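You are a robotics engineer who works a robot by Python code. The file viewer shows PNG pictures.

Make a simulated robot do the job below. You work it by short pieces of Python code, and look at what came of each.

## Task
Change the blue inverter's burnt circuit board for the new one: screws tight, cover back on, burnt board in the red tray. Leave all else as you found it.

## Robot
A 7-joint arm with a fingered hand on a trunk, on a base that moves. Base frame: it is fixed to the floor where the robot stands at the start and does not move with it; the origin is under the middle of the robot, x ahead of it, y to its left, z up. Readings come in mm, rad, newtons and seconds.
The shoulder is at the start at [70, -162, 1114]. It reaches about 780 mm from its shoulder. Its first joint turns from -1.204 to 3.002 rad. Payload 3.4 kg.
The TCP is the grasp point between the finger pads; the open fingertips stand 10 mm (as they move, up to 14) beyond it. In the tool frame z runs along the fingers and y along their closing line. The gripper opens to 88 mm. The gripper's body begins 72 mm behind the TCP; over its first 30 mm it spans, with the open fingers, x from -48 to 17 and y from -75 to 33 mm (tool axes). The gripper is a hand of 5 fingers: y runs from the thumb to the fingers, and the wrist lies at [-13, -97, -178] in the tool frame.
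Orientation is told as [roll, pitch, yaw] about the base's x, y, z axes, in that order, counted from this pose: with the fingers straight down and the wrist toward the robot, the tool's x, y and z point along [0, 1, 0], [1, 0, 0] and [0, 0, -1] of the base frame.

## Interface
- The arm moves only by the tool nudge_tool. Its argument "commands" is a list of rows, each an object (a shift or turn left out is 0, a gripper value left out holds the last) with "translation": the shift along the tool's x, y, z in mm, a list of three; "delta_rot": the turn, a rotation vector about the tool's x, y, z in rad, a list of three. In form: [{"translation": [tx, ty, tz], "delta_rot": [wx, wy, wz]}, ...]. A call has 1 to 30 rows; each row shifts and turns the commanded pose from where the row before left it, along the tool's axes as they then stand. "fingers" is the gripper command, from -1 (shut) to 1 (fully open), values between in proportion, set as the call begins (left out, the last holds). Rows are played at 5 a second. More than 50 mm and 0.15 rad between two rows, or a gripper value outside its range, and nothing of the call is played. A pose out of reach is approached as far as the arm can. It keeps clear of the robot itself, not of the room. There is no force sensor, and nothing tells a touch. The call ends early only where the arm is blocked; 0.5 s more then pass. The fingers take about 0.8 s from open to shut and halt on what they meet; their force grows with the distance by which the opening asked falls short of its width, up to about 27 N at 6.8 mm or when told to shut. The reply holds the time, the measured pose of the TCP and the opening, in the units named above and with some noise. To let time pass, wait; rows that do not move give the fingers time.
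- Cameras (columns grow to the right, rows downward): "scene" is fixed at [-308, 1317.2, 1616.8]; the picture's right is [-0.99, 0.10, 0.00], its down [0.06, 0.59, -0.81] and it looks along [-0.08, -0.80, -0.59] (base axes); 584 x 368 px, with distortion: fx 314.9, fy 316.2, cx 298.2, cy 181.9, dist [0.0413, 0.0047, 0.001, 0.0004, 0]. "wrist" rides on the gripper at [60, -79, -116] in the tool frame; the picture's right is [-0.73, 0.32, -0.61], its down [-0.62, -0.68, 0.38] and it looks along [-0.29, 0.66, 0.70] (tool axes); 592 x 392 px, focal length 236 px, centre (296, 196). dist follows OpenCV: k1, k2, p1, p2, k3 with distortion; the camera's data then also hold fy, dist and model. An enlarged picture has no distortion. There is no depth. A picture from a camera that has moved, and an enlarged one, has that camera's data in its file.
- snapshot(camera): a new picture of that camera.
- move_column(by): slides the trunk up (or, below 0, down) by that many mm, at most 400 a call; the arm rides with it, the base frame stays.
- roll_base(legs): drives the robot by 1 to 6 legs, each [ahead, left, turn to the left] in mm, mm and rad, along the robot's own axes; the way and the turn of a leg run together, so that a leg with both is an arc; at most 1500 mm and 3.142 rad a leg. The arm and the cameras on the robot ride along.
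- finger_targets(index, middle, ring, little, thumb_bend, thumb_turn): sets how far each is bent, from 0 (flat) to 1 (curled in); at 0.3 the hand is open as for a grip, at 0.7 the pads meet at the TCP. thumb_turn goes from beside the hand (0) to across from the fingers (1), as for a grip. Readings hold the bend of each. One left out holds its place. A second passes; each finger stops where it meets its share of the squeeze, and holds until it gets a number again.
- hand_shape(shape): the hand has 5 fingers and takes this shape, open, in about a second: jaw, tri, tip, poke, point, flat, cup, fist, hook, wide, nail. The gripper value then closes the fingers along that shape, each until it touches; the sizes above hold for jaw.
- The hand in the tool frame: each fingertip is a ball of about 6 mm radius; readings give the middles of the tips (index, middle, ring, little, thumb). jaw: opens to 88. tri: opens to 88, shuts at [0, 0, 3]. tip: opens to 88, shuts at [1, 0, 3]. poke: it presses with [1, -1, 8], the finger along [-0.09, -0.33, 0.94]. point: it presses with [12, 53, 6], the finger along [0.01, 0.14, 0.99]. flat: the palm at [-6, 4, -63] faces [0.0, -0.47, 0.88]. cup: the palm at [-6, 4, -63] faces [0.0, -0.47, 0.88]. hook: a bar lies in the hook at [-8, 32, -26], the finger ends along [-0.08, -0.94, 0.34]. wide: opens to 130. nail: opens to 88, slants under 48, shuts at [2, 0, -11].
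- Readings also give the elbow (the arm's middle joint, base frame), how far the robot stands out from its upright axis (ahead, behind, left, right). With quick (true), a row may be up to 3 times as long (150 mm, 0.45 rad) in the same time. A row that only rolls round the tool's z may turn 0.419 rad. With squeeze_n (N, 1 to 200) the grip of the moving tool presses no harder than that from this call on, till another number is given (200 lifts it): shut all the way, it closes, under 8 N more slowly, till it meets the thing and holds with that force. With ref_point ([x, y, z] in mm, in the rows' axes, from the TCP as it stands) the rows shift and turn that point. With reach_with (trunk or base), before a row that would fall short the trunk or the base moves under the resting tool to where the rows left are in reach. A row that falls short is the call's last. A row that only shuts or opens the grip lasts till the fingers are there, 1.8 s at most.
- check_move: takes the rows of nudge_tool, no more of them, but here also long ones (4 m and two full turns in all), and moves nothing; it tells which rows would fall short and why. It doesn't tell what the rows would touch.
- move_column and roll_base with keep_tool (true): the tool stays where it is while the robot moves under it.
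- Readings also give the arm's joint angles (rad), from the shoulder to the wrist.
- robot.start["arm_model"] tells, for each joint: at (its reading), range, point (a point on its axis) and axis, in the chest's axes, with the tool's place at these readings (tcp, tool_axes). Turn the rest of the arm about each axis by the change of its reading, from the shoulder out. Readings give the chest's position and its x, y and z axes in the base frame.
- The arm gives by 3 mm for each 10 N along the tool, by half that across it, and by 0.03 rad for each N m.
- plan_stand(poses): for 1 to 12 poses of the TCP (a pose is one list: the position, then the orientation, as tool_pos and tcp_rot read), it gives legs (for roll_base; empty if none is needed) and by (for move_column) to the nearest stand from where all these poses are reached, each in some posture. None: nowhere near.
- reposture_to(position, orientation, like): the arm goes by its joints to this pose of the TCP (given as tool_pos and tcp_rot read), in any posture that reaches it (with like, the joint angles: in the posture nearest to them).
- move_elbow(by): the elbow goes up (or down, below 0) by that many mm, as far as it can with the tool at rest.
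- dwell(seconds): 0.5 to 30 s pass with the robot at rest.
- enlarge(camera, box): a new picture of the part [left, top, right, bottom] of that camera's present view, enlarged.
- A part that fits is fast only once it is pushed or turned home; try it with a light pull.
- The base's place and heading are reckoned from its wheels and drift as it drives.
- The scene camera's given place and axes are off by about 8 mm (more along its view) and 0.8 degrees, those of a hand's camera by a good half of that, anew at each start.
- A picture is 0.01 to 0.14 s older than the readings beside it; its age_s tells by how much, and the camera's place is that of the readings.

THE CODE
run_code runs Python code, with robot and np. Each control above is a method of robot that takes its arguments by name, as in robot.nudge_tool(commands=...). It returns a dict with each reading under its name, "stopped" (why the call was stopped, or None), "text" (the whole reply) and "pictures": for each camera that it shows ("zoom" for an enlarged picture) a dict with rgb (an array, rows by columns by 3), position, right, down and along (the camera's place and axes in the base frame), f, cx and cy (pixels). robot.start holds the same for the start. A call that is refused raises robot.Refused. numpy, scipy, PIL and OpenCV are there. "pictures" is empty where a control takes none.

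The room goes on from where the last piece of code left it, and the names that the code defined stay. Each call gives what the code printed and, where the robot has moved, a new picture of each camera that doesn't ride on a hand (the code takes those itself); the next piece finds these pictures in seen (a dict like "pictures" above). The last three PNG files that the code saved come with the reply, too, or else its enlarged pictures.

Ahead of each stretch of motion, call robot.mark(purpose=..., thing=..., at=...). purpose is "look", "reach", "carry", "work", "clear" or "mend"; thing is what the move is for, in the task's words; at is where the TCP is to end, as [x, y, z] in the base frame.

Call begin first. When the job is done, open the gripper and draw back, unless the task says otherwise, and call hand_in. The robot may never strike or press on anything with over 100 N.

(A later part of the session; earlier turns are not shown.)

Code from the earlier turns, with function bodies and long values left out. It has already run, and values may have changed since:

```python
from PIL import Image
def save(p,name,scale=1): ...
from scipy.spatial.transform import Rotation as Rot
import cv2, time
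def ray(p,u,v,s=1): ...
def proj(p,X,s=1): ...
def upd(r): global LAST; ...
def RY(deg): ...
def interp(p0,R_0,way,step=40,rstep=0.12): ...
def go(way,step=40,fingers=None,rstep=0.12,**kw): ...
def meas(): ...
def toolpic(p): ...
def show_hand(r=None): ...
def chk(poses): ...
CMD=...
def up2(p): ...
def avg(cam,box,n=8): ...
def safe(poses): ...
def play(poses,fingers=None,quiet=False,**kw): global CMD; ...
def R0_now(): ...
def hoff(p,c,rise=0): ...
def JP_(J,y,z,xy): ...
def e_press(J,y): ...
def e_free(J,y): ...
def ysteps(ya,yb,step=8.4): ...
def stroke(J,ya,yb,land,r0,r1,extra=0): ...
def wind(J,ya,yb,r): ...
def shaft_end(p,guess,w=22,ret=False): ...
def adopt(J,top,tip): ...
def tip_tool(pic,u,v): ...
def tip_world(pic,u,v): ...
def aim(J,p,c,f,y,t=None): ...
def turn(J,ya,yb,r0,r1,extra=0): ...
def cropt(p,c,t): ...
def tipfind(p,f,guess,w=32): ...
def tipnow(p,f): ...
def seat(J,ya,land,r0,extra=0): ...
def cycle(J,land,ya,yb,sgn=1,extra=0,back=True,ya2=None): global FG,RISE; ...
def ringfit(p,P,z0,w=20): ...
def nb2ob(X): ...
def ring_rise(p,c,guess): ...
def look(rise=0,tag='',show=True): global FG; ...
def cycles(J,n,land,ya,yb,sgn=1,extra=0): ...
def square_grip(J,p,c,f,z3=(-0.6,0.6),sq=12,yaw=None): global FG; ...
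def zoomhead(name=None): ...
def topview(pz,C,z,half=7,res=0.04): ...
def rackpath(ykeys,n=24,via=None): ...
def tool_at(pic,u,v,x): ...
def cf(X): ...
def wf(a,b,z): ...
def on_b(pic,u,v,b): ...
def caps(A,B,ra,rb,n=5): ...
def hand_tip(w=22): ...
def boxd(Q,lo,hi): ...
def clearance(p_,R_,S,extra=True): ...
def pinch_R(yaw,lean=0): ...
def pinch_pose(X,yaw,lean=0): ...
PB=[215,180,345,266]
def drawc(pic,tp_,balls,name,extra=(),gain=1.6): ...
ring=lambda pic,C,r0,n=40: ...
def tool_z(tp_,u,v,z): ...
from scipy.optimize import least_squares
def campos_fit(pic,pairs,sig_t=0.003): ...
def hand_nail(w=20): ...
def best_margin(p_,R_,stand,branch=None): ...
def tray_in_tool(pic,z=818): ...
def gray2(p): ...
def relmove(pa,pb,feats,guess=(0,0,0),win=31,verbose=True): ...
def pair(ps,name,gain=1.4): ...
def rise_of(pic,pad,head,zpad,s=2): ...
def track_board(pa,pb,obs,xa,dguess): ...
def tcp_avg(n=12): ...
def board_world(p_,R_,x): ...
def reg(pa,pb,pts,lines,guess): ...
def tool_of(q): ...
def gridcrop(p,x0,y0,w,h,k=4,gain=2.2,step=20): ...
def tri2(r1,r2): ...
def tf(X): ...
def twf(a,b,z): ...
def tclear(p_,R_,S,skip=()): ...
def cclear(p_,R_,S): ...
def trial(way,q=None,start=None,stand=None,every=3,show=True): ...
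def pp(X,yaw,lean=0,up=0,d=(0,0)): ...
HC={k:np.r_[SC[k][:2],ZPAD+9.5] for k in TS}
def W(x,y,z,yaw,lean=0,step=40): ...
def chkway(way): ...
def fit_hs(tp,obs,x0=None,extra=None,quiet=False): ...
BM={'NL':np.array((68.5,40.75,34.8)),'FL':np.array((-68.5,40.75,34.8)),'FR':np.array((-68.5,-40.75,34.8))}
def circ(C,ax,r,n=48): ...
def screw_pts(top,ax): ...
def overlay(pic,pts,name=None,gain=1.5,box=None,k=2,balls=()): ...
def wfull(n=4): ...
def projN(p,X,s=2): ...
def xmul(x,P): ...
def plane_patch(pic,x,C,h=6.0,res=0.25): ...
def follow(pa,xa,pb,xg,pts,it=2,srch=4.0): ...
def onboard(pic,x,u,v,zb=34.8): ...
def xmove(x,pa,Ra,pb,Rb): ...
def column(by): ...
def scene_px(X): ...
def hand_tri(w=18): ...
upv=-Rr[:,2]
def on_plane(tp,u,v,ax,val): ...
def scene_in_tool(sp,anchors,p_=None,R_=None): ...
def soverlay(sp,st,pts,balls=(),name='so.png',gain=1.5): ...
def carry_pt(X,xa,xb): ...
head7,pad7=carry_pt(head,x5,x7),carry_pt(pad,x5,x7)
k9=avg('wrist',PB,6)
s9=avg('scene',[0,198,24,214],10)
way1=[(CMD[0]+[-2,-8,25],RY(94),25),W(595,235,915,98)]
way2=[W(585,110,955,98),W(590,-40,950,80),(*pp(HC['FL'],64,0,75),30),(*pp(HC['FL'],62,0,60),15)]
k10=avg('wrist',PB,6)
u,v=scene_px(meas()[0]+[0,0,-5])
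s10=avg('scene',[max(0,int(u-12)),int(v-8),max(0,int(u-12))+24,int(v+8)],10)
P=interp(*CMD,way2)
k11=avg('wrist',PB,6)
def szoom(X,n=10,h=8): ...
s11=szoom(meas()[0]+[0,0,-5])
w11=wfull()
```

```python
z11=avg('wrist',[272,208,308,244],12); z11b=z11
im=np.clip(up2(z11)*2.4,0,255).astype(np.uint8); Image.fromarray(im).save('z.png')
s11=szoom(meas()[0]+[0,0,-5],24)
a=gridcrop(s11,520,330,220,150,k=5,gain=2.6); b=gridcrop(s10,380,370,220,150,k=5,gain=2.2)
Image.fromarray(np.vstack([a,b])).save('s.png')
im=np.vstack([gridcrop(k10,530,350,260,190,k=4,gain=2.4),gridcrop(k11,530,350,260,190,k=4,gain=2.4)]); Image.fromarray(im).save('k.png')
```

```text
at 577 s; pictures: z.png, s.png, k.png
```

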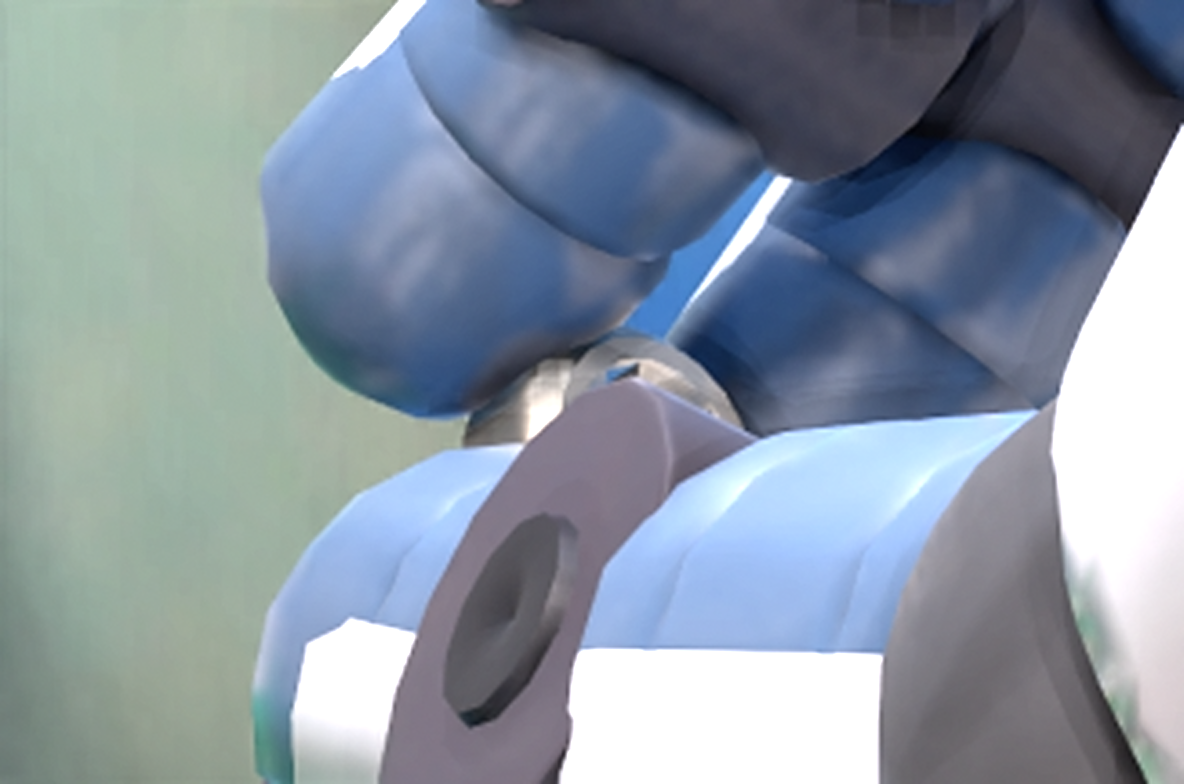

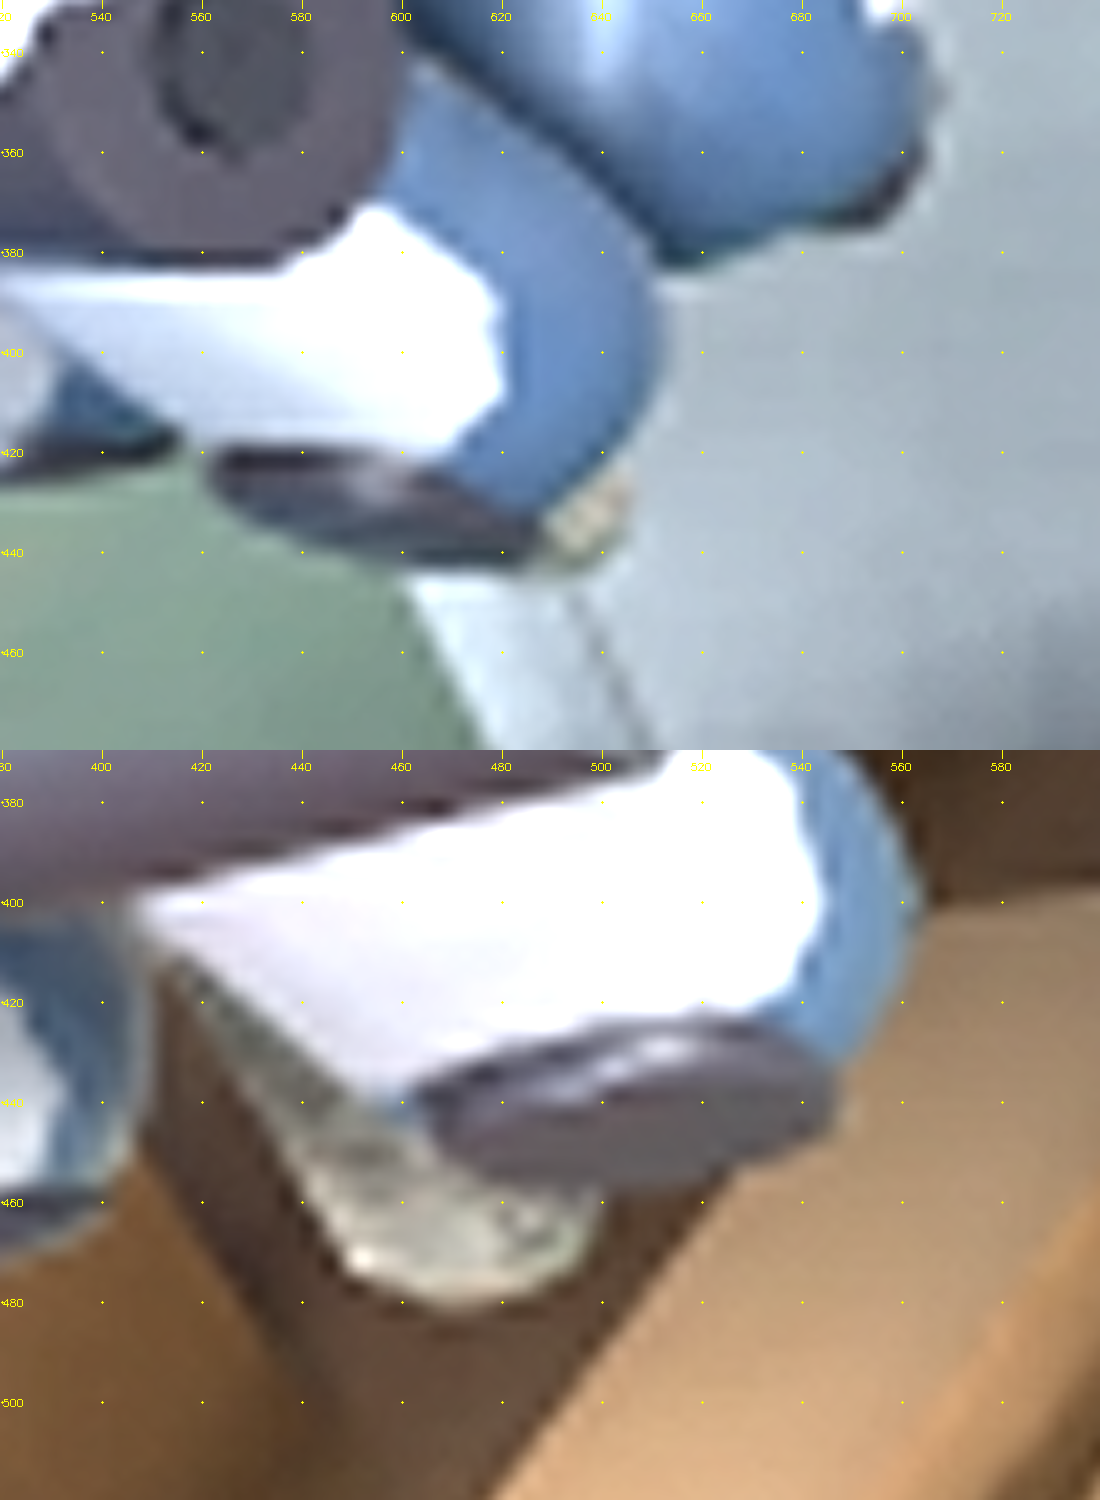

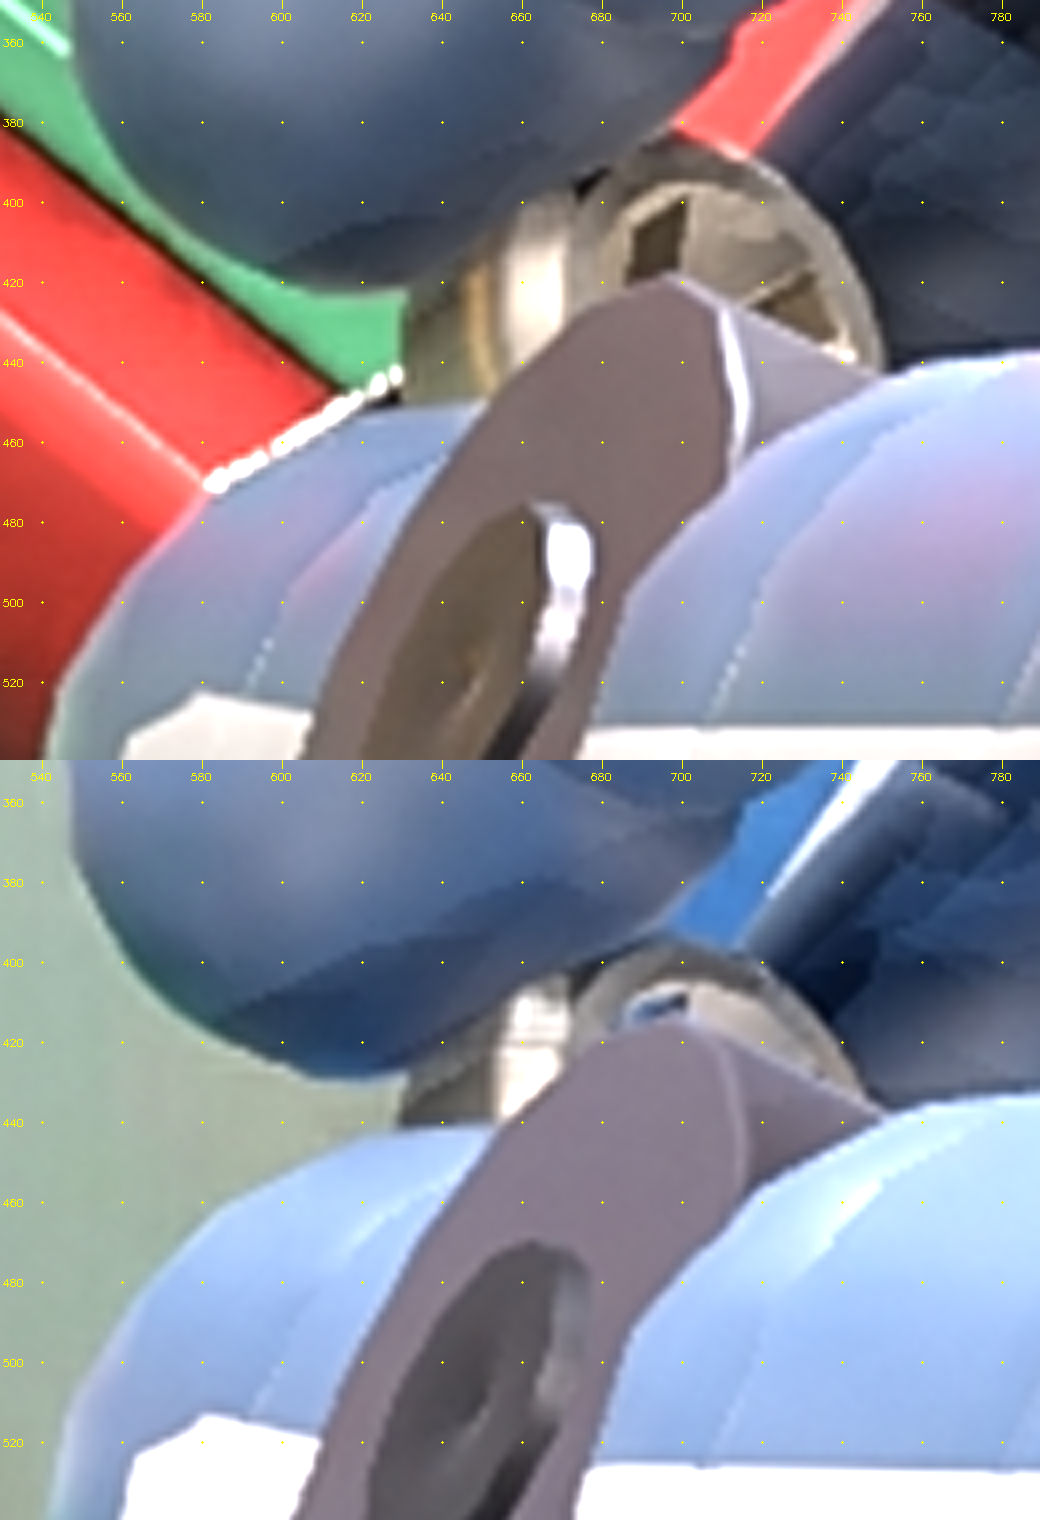

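```python
tk=toolpic(k11); p11,R11=meas()
x11=fit_hs(toolpic(w11),{'pFL':(484,498),'pFR':(547,698),'1NL':(162,621),'1NR':(173,695),'1FL':(447,523),'1FR':(459,573),'2FL':(497,693),'2FR':(513,752),'cFL':(498,466),'cFR':(581,717)},np.array([0,-70,30,0,0,-0.8]))
hole=xmul(x11,BM['FL'][None])[0]; padFR=xmul(x11,BM['FR'][None])[0]; up11=-Rot.from_rotvec(x11[3:]).as_matrix()[:,2]; print('hole',hole,up11,R11.T@[0,0,1])
st11=scene_in_tool(s11,[(padFR,(815,501)),(xmul(x11,np.array([[-34.2,34.1,0]]))[0],(981,443)),(xmul(x11,np.array([[-34.2,-34.1,0]]))[0],(980,267))],p11,R11)
print('index',tri2(ray(tk,617,362,2),ray(st11,607,398,2)))
def screw_fit(obs,x0,prior=None,sig=(2,2,1.0,0.2,0.2)):
    """obs: (camera, kind, px, sigma); kinds: (depth below top, radius) for a circle, 'shank' for its outline"""
    def un(x): ax=np.array([x[3],x[4],-1.]); return x[:3],ax/np.linalg.norm(ax)
    def res(x):
        top,ax=un(x); o=[]
        for cam,kind,px,s_ in obs:
            if kind=='shank':
                oo,d=ray(cam,*px,2); n=np.cross(d,ax); n/=np.linalg.norm(n); o.append((abs((oo-top)@n)-2.5)*cam['f']*2/np.linalg.norm(top-oo)/s_)
            elif kind[1]==0: o+=list((proj(cam,top-ax*kind[0],2)-np.array(px))/s_)
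            else:
                C=projN(cam,circ(top-ax*kind[0],ax,kind[1],240)); dd=np.linalg.norm(C-np.array(px),axis=1); i=dd.argmin(); t=C[(i+1)%240]-C[i-1]; t/=np.linalg.norm(t); e=np.array(px)-C[i]; o.append((e[0]*t[1]-e[1]*t[0])/s_)
        return np.r_[o,(x-(x0 if prior is None else prior))/np.array(sig)]
    s=least_squares(res,x0); top,ax=un(s.x); cov=np.linalg.inv(s.jac.T@s.jac); Jt=np.array([[1,0,0,-15.8,0],[0,1,0,0,-15.8]])
    print('top',top,'axis',ax,'tip',top-ax*15.78,'tip sd',np.sqrt(np.diag(Jt@cov@Jt.T)),'res',s.fun.round(1)); return s.x,top,ax
TOPR=(0,3.85); LOW=(3.78,4.75); TIPC=(15.78,1.85); TIPS=(15.1,2.5)
t10=toolpic(k10)
x0=np.array([0.3,1.5,0.6,0,0.])
o10=[(t10,TOPR,p,1.5) for p in [(700,386),(720,393),(738,409),(748,431),(678,408),(673,425)]]+[(t10,LOW,p,1.5) for p in [(631,425),(629,445)]]+[(t10,'shank',p,1.5) for p in [(628,441),(581,468)]]
f10=screw_fit(o10,x0,sig=(2,2,0.5,0.2,0.2))
o11=[(tk,TOPR,p,1.5) for p in [(703,396),(722,404),(742,426),(680,410),(672,424)]]+[(tk,LOW,p,1.5) for p in [(629,438),(632,428)]]+[(st11,TIPS,p,2.5) for p in [(646,430)]]+[(st11,TIPC,p,2.5) for p in [(630,445),(640,441)]]
f11=screw_fit(o11,f10[0],sig=(2,2,0.7,0.2,0.2))
overlay(k11,screw_pts(*f11[1:]),'o.png',box=(500,300,800,600),k=3,gain=2.2)
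im=soverlay(s11,st11,screw_pts(*f11[1:]),[(tri2(ray(tk,617,362,2),ray(st11,607,398,2))[0],5.5)],None,2.4); Image.fromarray(cv2.resize(im[280:500,480:760],None,fx=4,fy=4,interpolation=cv2.INTER_CUBIC)).save('so.png')
```

```text
board in tool [ 17.8  -79.95  28.5 ] [  0.7    0.75 -50.24] res [ 0.2  1.7  0.3  2.  -1.3 -1.3 -0.1  0.7 -0.5  0.9  2.1  0.6 -0.7 -0.1  0.3 -1.6  1.4  0.8 -0.8 -2.9]
hole [ 5.55 -1.79 64.64] [-0.01  0.02 -1.  ] [-0.    0.01 -1.  ]
anchor shifts [[0.05, -0.67, -0.66], [0.36, 0.81, 1.62], [-0.15, -0.99, -1.48]]
index (array([8.39, 4.61, 3.36]), np.float64(0.46449826651253995))
top [-0.1   2.86  0.32] axis [-0.04  0.1  -0.99] tip [ 0.57  1.34 16.02] tip sd [0.33 0.56] res [-0.5  0.  -0.6  0.   2.1 -0.  -0.7 -1.8  0.6 -0.7 -0.2  0.7 -0.6 -0.2  0.5]
top [ 0.03  1.43 -0.54] axis [-0.09  0.08 -0.99] tip [ 1.45  0.12 15.12] tip sd [0.66 0.42] res [-0.1  0.  -0.9  1.1 -1.  -0.6  0.1 -1.4  0.8  0.4  0.1 -0.7 -1.2 -0.2 -0.1]
at 577 s; pictures: o.png, so.png
```

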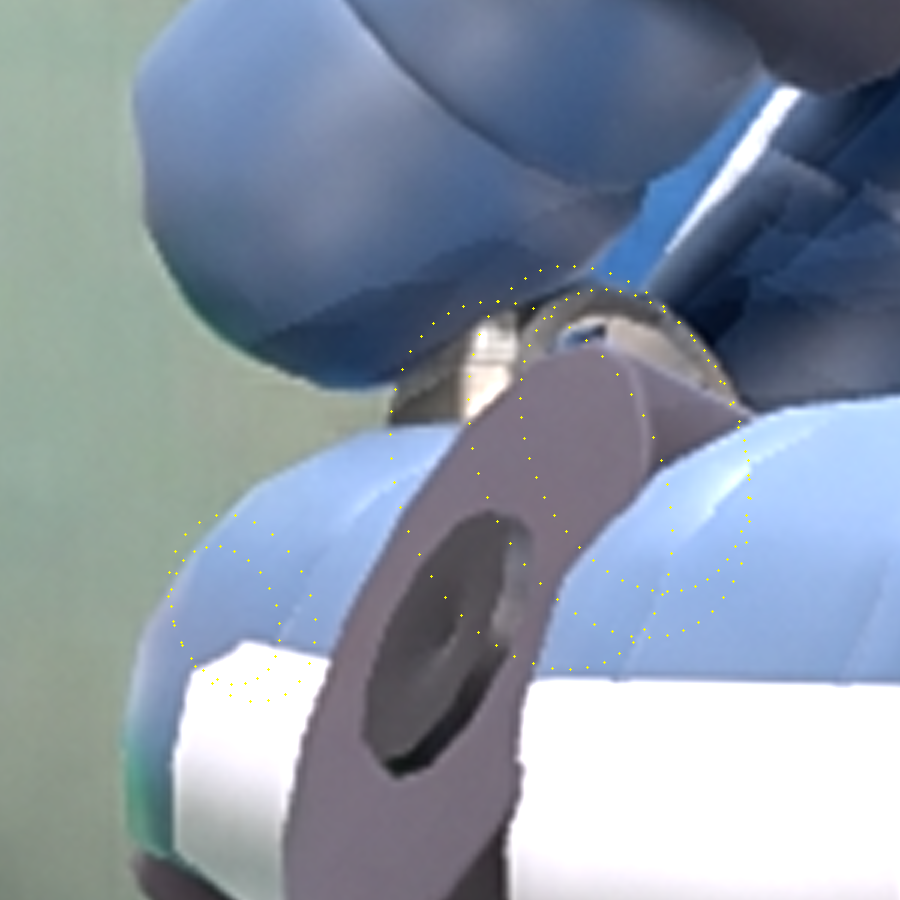

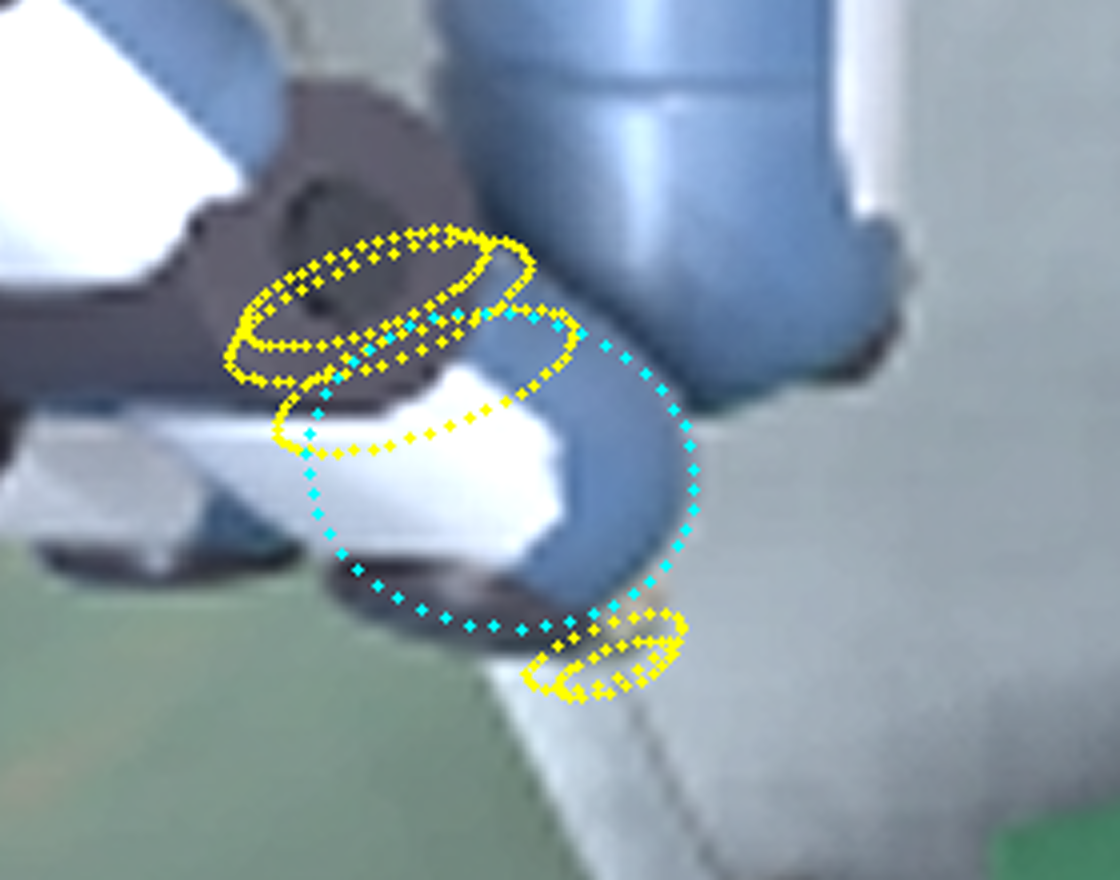

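```python
Bi=tri2(ray(tk,617,362,2),ray(st11,607,398,2))[0]
o11=[(tk,TOPR,p,1.5) for p in [(703,396),(722,404),(742,426),(680,410),(672,424)]]+[(tk,LOW,p,1.5) for p in [(629,438),(632,428)]]+[(st11,(15.78,0),(630,437.5),2.5)]
f11=screw_fit(o11,f10[0],sig=(3,3,1.5,0.12,0.12))
TIP=f11[1]-f11[2]*15.78
im=soverlay(s11,st11,screw_pts(*f11[1:]),[(Bi,5.5)],None,2.4); Image.fromarray(cv2.resize(im[280:500,480:760],None,fx=4,fy=4,interpolation=cv2.INTER_CUBIC)).save('so.png')
d=R11@(hole-TIP); print('tip to hole',d)
NPTS=[np.array([-34.2,34.1,0]),np.array([-34.2,18,0]),np.array([34.2,34.1,0]),np.array([34.2,18,0]),np.array([-34.2,-18,0]),np.array([-34.2,-34.1,0]),BM['FL'],BM['FR'],np.array([-80.5,52.7,34.8])]+[onboard(w11,x11,u,v) for u,v in [(290,542),(323,549),(95,637),(105,727),(197,738),(178,768),(494,548),(408,510),(513,574),(385,745)]]
```

```text
top [ 0.52  0.43 -1.76] axis [-0.05  0.04 -1.  ] tip [ 1.33 -0.12 13.99] tip sd [0.63 0.44] res [-0.8  0.2  0.3  1.  -0.1 -0.4 -0.1  0.5  0.6  0.2 -0.8 -1.4 -0.1 -0.5]
tip to hole [ -4.15   0.72 -50.68]
at 577 s; pictures: so.png
```

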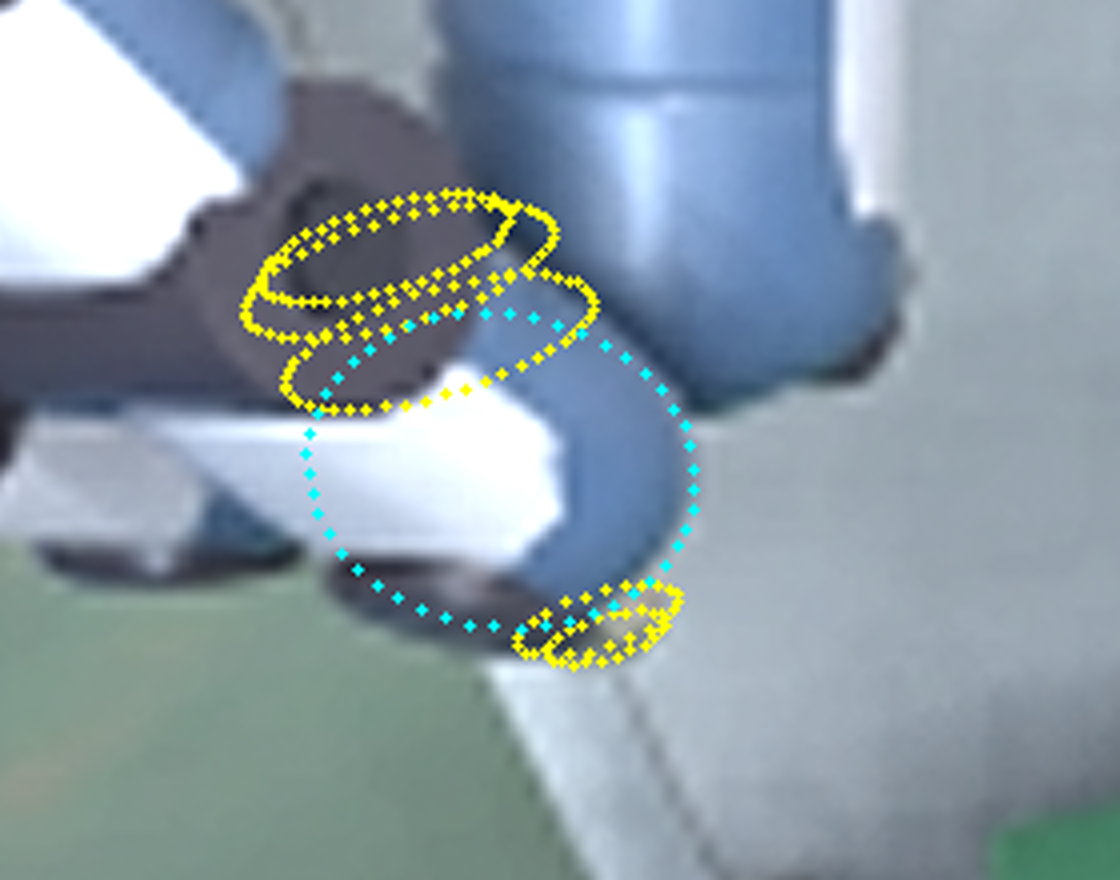

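```python
TIP=np.array([1.1,0.2,14.0]); d=R11@(hole-TIP); c0=[CMD[0].copy(),CMD[1].copy()]
tgt=CMD[0]+d+[0,0,9.5]
P=interp(*CMD,[(tgt+[0,0,16],CMD[1],26),(tgt+[0,0,4],CMD[1],12),(tgt,CMD[1],4)]); r=play(P); show_hand()
w12=wfull(); k12=avg('wrist',PB,6)
x12=follow(w11,x11,w12,xmove(x11,*c0,*CMD),NPTS); hole=xmul(x12,BM['FL'][None])[0]; up11=-Rot.from_rotvec(x12[3:]).as_matrix()[:,2]; print('hole',hole,'tip to hole',meas()[1]@(hole-TIP))
overlay(k12,np.vstack([screw_pts(*f11[1:]),circ(hole,up11,7),circ(hole,up11,3.15)]),'o.png',box=(380,300,800,680),k=3,gain=2.2)
s12=szoom(meas()[0]+[0,0,-5],12); save(s12,'s.png',2)
```

```text
t 578.5 pos [590.9, -80.2, 850.1] err [ 2.08 -1.84 -6.43] [ 0.4  -0.34  0.68] w 1.7 q [0.995, 1.672, -2.171, 1.527, 0.634, 0.384, 0.635] h 1274.3
 bend [0.7, 0.7, 0.97, 0.98, 0.69, 1.0] tips [[7.1, 5.7, 2.8], [-7.2, 7.0, 3.2], [-21.8, -5.5, -48.5], [-29.8, -6.8, -55.2], [-0.3, -7.4, 2.3]] w 1.7
follow: n 12 rms 0.39 x [ 14.   -78.41 -12.1 ] [  0.66   0.64 -50.21]
hole [ 1.64 -0.22 23.91] tip to hole [-0.61 -0.05 -9.91]
at 579 s; pictures: scene, o.png, s.png
```

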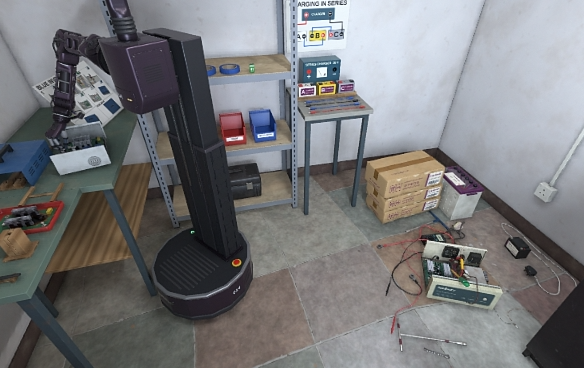

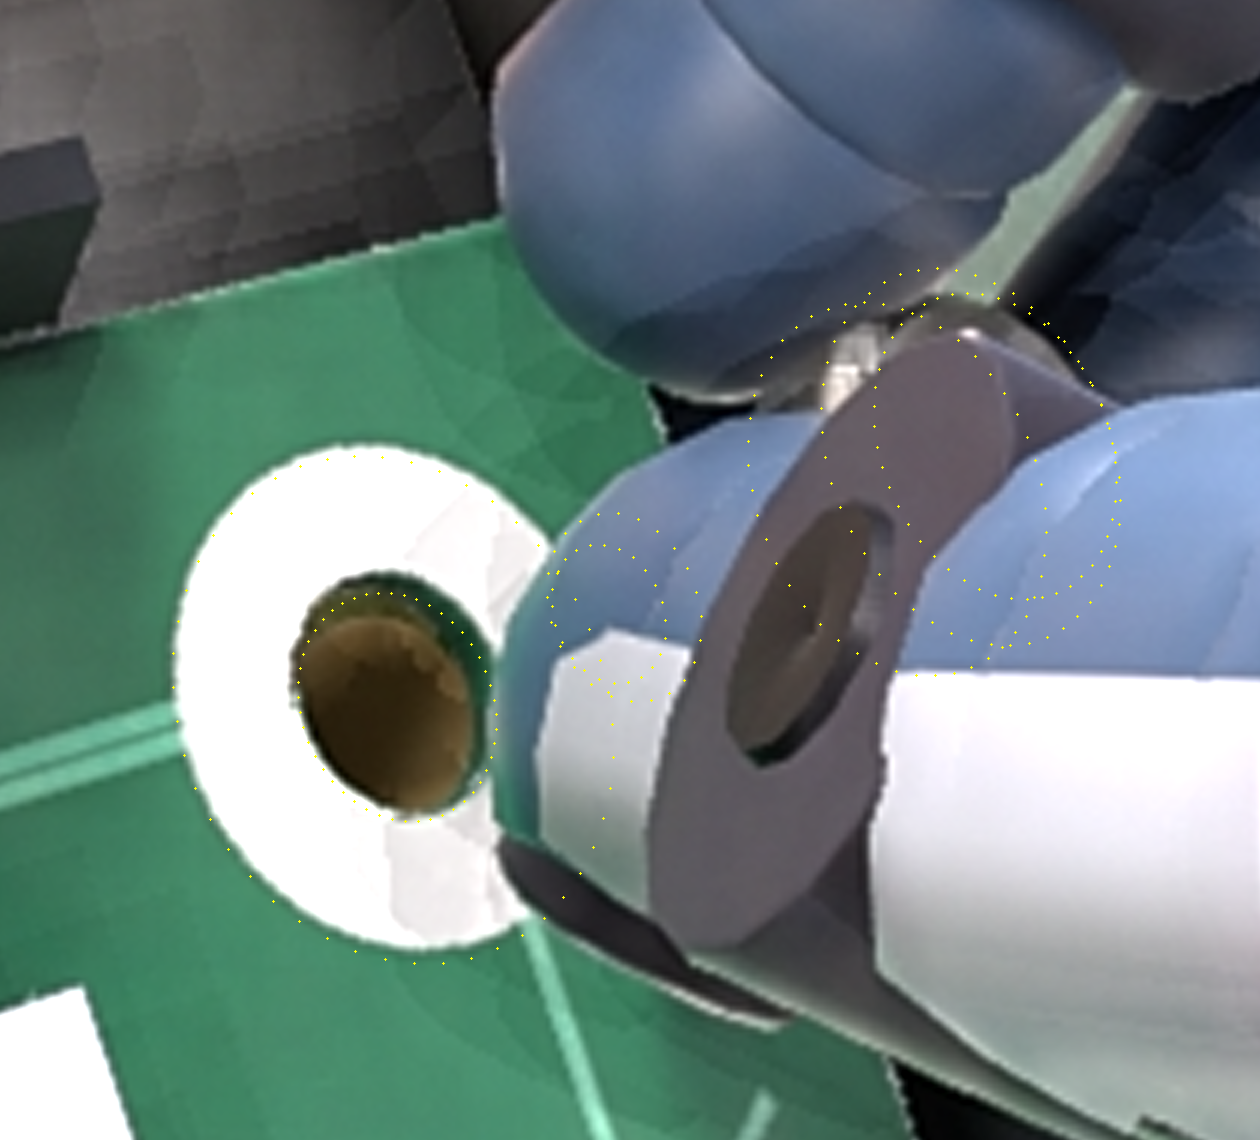

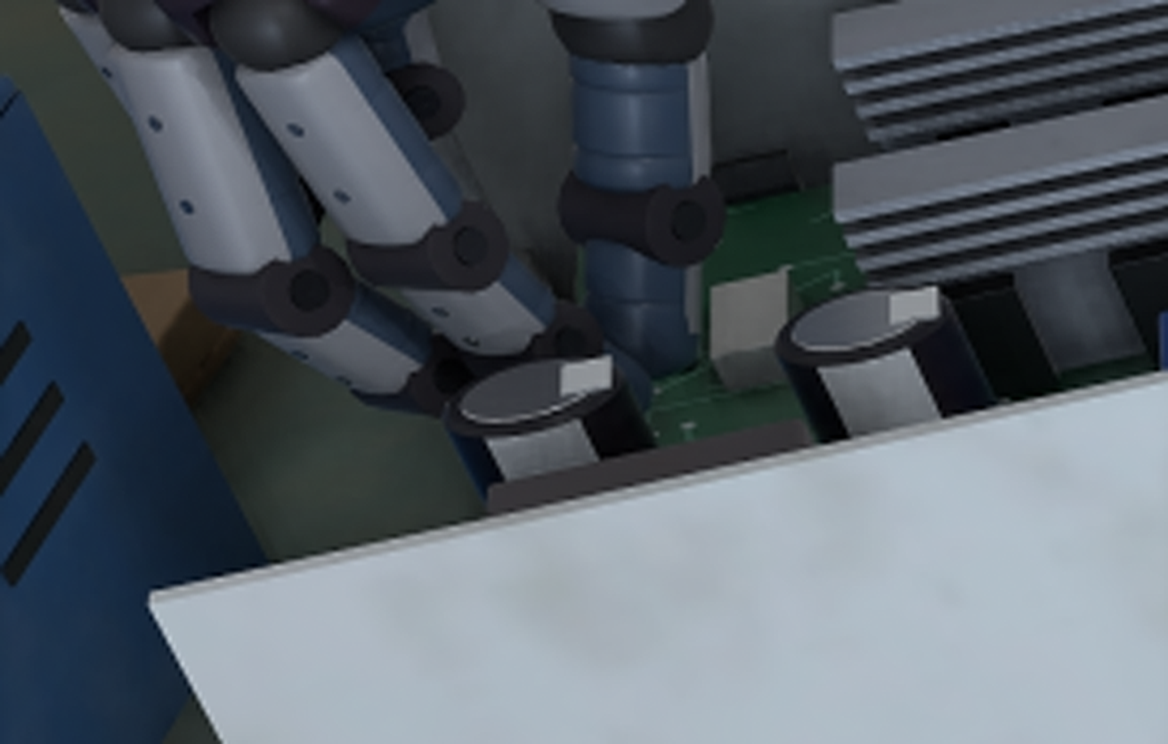

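```python
def pad_refine(pic,C,up,r=7.0,it=2,span=1.2):
    """shift a pad's centre, in its plane, so that its outline lies on the picture's edges"""
    tp=toolpic(pic); g=cv2.GaussianBlur(np.asarray(pic['rgb'],np.float32)[...,0],(0,0),0.7); C=C.copy()
    a=np.cross(up,[0.3,1,0.1]); a/=np.linalg.norm(a); b=np.cross(up,a)
    for _ in range(it):
        rows=[]
        for t in np.linspace(0,2*np.pi,60,endpoint=False):
            n=a*np.cos(t)+b*np.sin(t); rr=np.arange(r-span,r+span,0.05); uv=projN(tp,C+rr[:,None]*n,1).astype(np.float32)
            v=cv2.remap(g,uv[:,0][None],uv[:,1][None],cv2.INTER_LINEAR)[0]; col=cv2.remap(np.asarray(pic['rgb'],np.float32),uv[-3:,0][None],uv[-3:,1][None],cv2.INTER_LINEAR)[0].mean(0)
            dv=-np.gradient(v); i=dv.argmax()
            if v[0]>1.5*v[-1] and col[1]>1.25*col[0] and col[1]>1.1*col[2] and 1<i<len(rr)-2: rows.append((np.cos(t),np.sin(t),(dv[i-2:i+3]@rr[i-2:i+3])/dv[i-2:i+3].sum()-r))
        A=np.array(rows); s=least_squares(lambda x:np.r_[A[:,:2]@x[:2]+x[2]-A[:,2],x[2]*4],np.zeros(3),loss='soft_l1',f_scale=0.08); C+=a*s.x[0]+b*s.x[1]
    print('pad',C,'n',len(A),'dr %.2f'%s.x[2],'rms %.2f'%np.sqrt(np.mean(s.fun**2))); return C
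hole=pad_refine(k12,hole,up11); TIP=np.array([1.1,0.1,13.3]); d=meas()[1]@(hole-TIP); print(d)
c0=[CMD[0].copy(),CMD[1].copy()]
r=play([(CMD[0]+[d[0],d[1],-3.5],CMD[1]),(CMD[0]+[d[0],d[1],-6],CMD[1])]); show_hand()
w13=wfull(); k13=avg('wrist',PB,6)
x13=follow(w12,x12,w13,xmove(x12,*c0,*CMD),NPTS); hole=carry_pt(hole,x12,x13); print(hole); hole=pad_refine(k13,hole,up11); print('tip to hole',meas()[1]@(hole-TIP))
overlay(k13,np.vstack([screw_pts(*f11[1:]),circ(hole,up11,7),circ(hole,up11,3.15)]),'o.png',box=(380,300,800,680),k=3,gain=2.0)
```

```text
pad [ 1.79  0.09 23.91] n 43 dr -0.03 rms 0.06
[ -0.56   0.39 -10.61]
t 579.9 pos [591.6, -79.5, 842.5] err [ 3.34 -1.52 -8.03] [ 0.4  -0.34  0.68] w 1.4 q [1.0, 1.648, -2.203, 1.508, 0.695, 0.398, 0.585] h 1274.3
 bend [0.7, 0.69, 0.97, 0.98, 0.69, 1.0] tips [[7.1, 5.7, 2.8], [-7.2, 7.0, 3.2], [-21.8, -5.5, -48.5], [-29.8, -6.8, -55.2], [-0.4, -5.7, 2.5]] w 1.4
follow: n 11 rms 0.31 x [ 13.39 -78.59 -18.83] [  0.64   0.55 -50.2 ]
[ 1.14 -0.06 17.11]
pad [ 1.02  0.05 17.11] n 34 dr -0.01 rms 0.10
tip to hole [ 0.07 -0.06 -3.81]
at 580 s; pictures: scene, o.png
```

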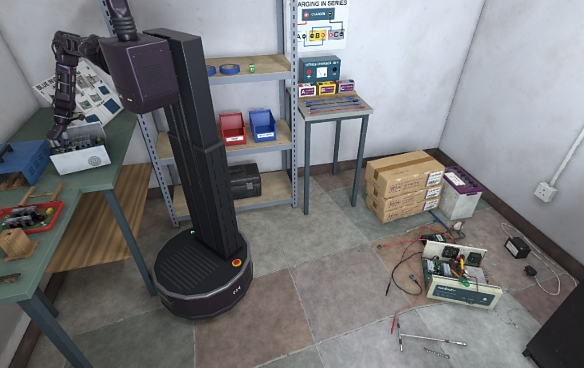

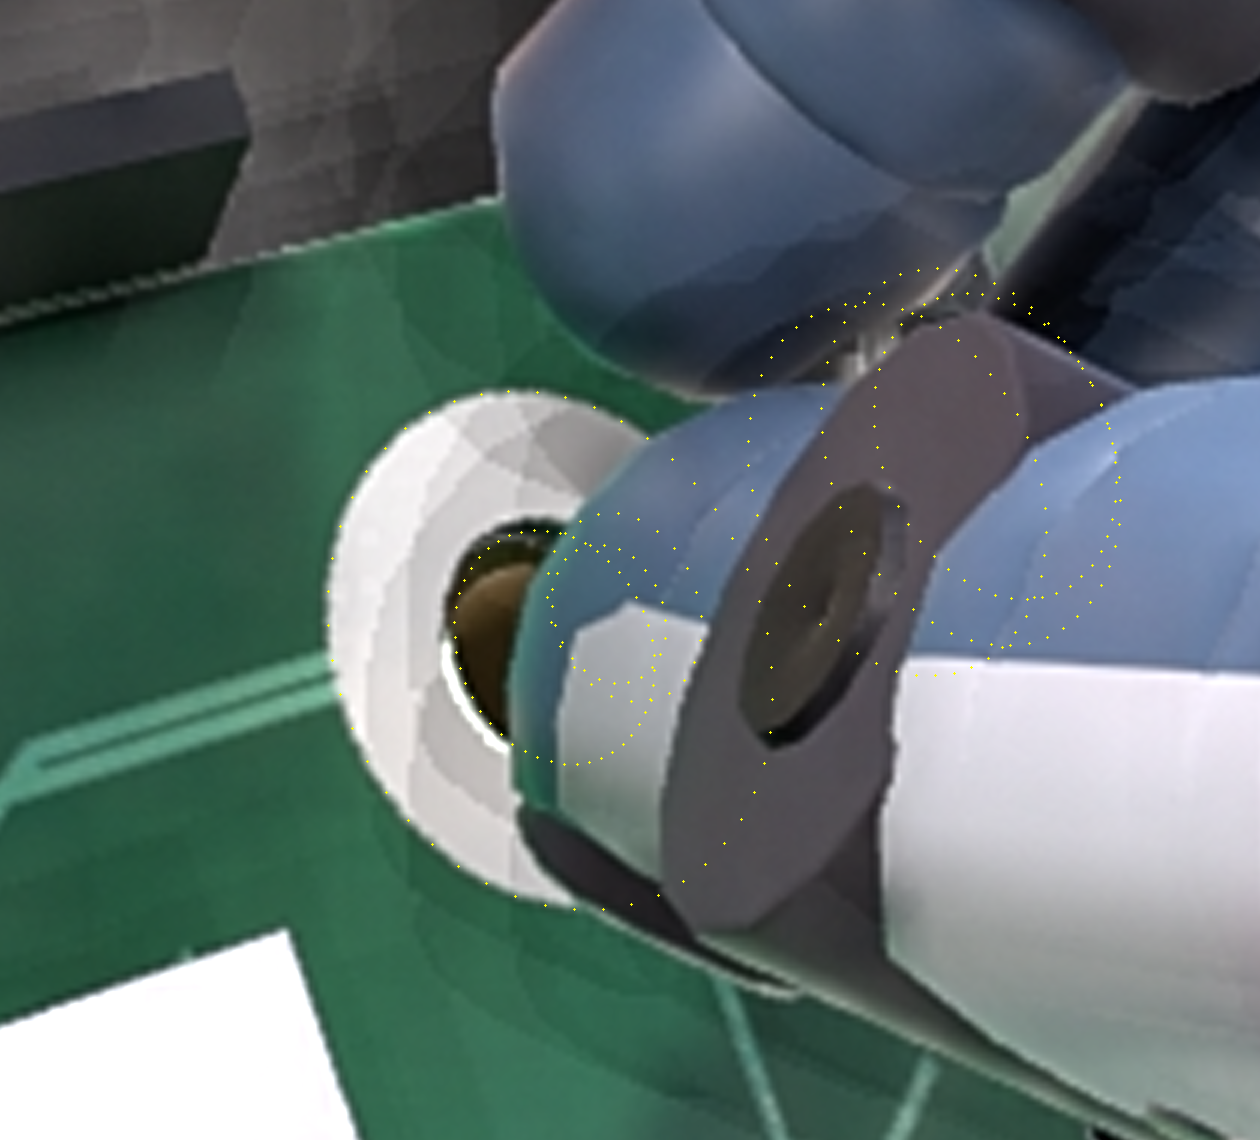

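```python
c0=[CMD[0].copy(),CMD[1].copy()]
column(-3.8); show_hand()
k14=avg('wrist',PB,3); w14=wfull(2); x14=follow(w13,x13,w14,xmove(x13,*c0,*CMD),NPTS); hole=pad_refine(k14,carry_pt(hole,x13,x14),up11)
overlay(k14,np.vstack([circ(hole,up11,7),circ(hole,up11,3.15)]),'o.png',box=(380,300,800,680),k=3,gain=2.4)
```

```text
col t 580.5 [590.7 -79.4 839. ] err [ 2.44 -1.42 -7.73] [1.002, 1.632, -2.22, 1.497, 0.737, 0.41, 0.552] 1274.3 None
 bend [0.7, 0.69, 0.97, 0.98, 0.69, 1.0] tips [[7.1, 5.7, 2.8], [-7.2, 7.0, 3.2], [-21.8, -5.5, -48.5], [-29.8, -6.8, -55.2], [-0.4, -5.7, 2.5]] w 1.6
follow: n 11 rms 0.24 x [ 12.69 -78.43 -22.88] [  0.63   0.51 -50.23]
pad [ 0.34  0.27 13.01] n 21 dr -0.01 rms 0.18
at 580 s; pictures: scene, o.png
```

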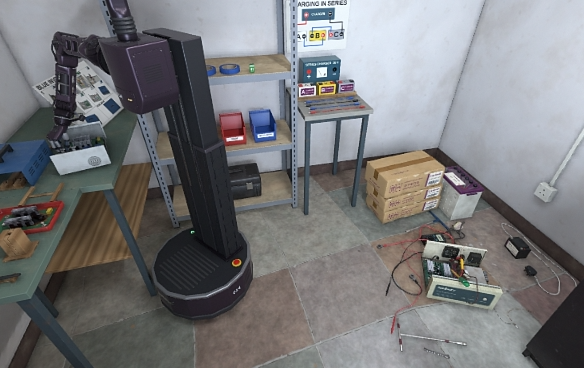

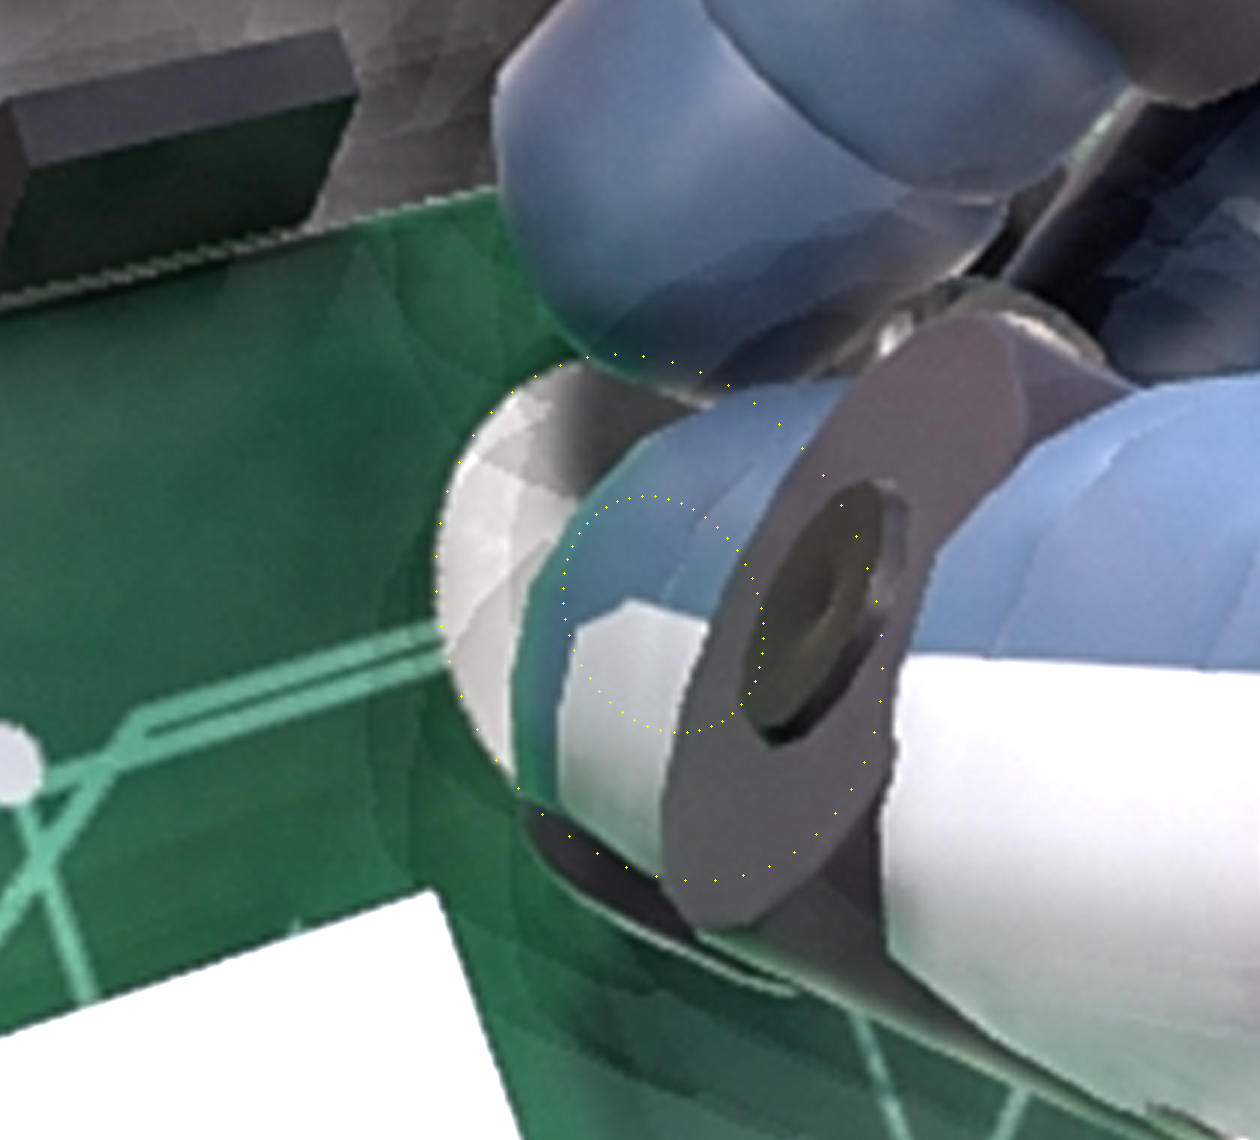

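```python
robot.mark(purpose='mend',thing='screw',at=[float(v) for v in meas()[0]])
r=upd(robot.finger_targets(thumb_bend=0.65)); show_hand(); print(r['tool_pos'],r['time_s'])
k15=avg('wrist',PB,6); w15=wfull(2); x15=follow(w14,x14,w15,x14,NPTS); hole=pad_refine(k15,carry_pt(hole,x14,x15),up11)
overlay(k15,np.vstack([circ(hole,up11,7),circ(hole,up11,3.15)]),'o.png',box=(430,300,850,680),k=3,gain=2.4)
```

```text
bend [0.7, 0.69, 0.97, 0.98, 0.66, 1.0] tips [[7.1, 5.7, 2.8], [-7.0, 7.5, 4.6], [-21.8, -5.5, -48.5], [-29.8, -6.8, -55.2], [0.2, -10.6, 2.4]] w 1.9
[591.0, -78.9, 839.3] 581.7
follow: n 12 rms 0.47 x [ 13.25 -78.83 -22.72] [  0.58   0.52 -50.16]
pad [ 0.79 -0.21 13.13] n 21 dr 0.01 rms 0.05
at 582 s; pictures: scene, o.png
```

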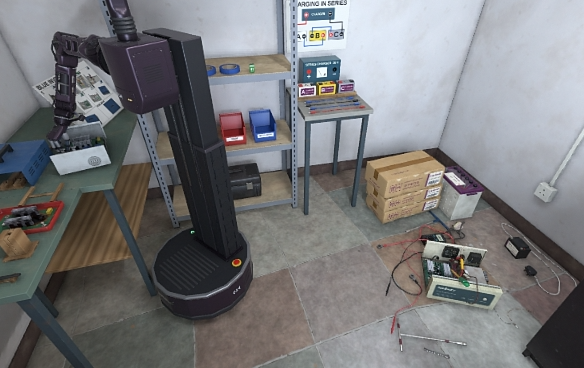

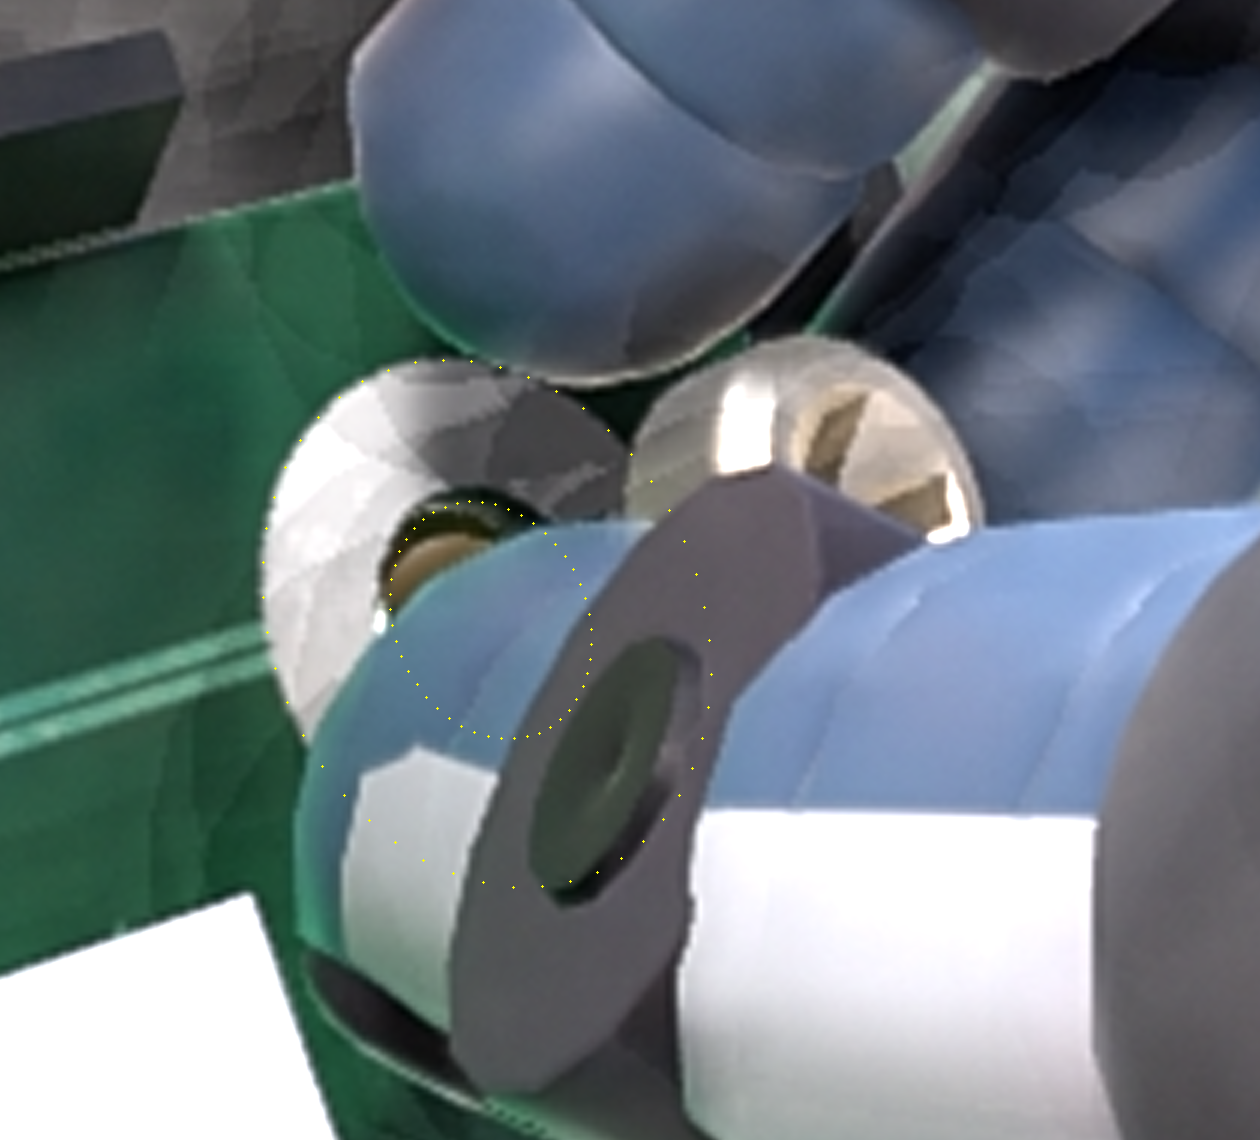

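```python
z15=avg('wrist',[274,214,310,246],10); tz=toolpic(z15)
Image.fromarray(np.clip(up2(z15)*1.7,0,255).astype(np.uint8)).save('z.png')
tk=toolpic(k15); cv=lambda u,v:((u+0.5)/3-0.5+430,(v+0.5)/3-0.5+300)
SH=(0.9,4.75)
o15=[(tk,LOW,cv(*p),1.0) for p in [(627,495),(635,442),(670,392)]]+[(tk,SH,cv(*p),1.0) for p in [(800,336),(865,352)]]+[(tk,TOPR,cv(*p),1.5) for p in [(940,435),(980,515),(776,440)]]
for z0 in (-2.7,0,3):
    f15=screw_fit(o15,np.array([0,0,z0,0,0.]),sig=(9,9,0.1,0.3,0.3))
```

```text
top [-0.56 -1.38 -2.7 ] axis [-0.17  0.11 -0.98] tip [ 2.18 -3.05 12.75] tip sd [0.47 0.57] res [-0.3 -0.8  0.8 -0.4 -0.3  1.  -0.7  0.9 -0.1 -0.2 -0.  -0.6  0.4]
top [-1.75  0.52 -0.01] axis [-0.17  0.08 -0.98] tip [ 0.91 -0.68 15.5 ] tip sd [0.48 0.59] res [-0.7 -1.1  0.7 -0.4 -0.   0.9 -1.3  1.5 -0.2  0.1 -0.1 -0.6  0.3]
top [-3.06  2.63  2.99] axis [-0.16  0.04 -0.99] tip [-0.47  2.02 18.54] tip sd [0.5  0.62] res [-1.  -1.5  0.5 -0.5  0.3  0.7 -2.   2.2 -0.3  0.3 -0.1 -0.6  0.1]
at 582 s; pictures: z.png
```

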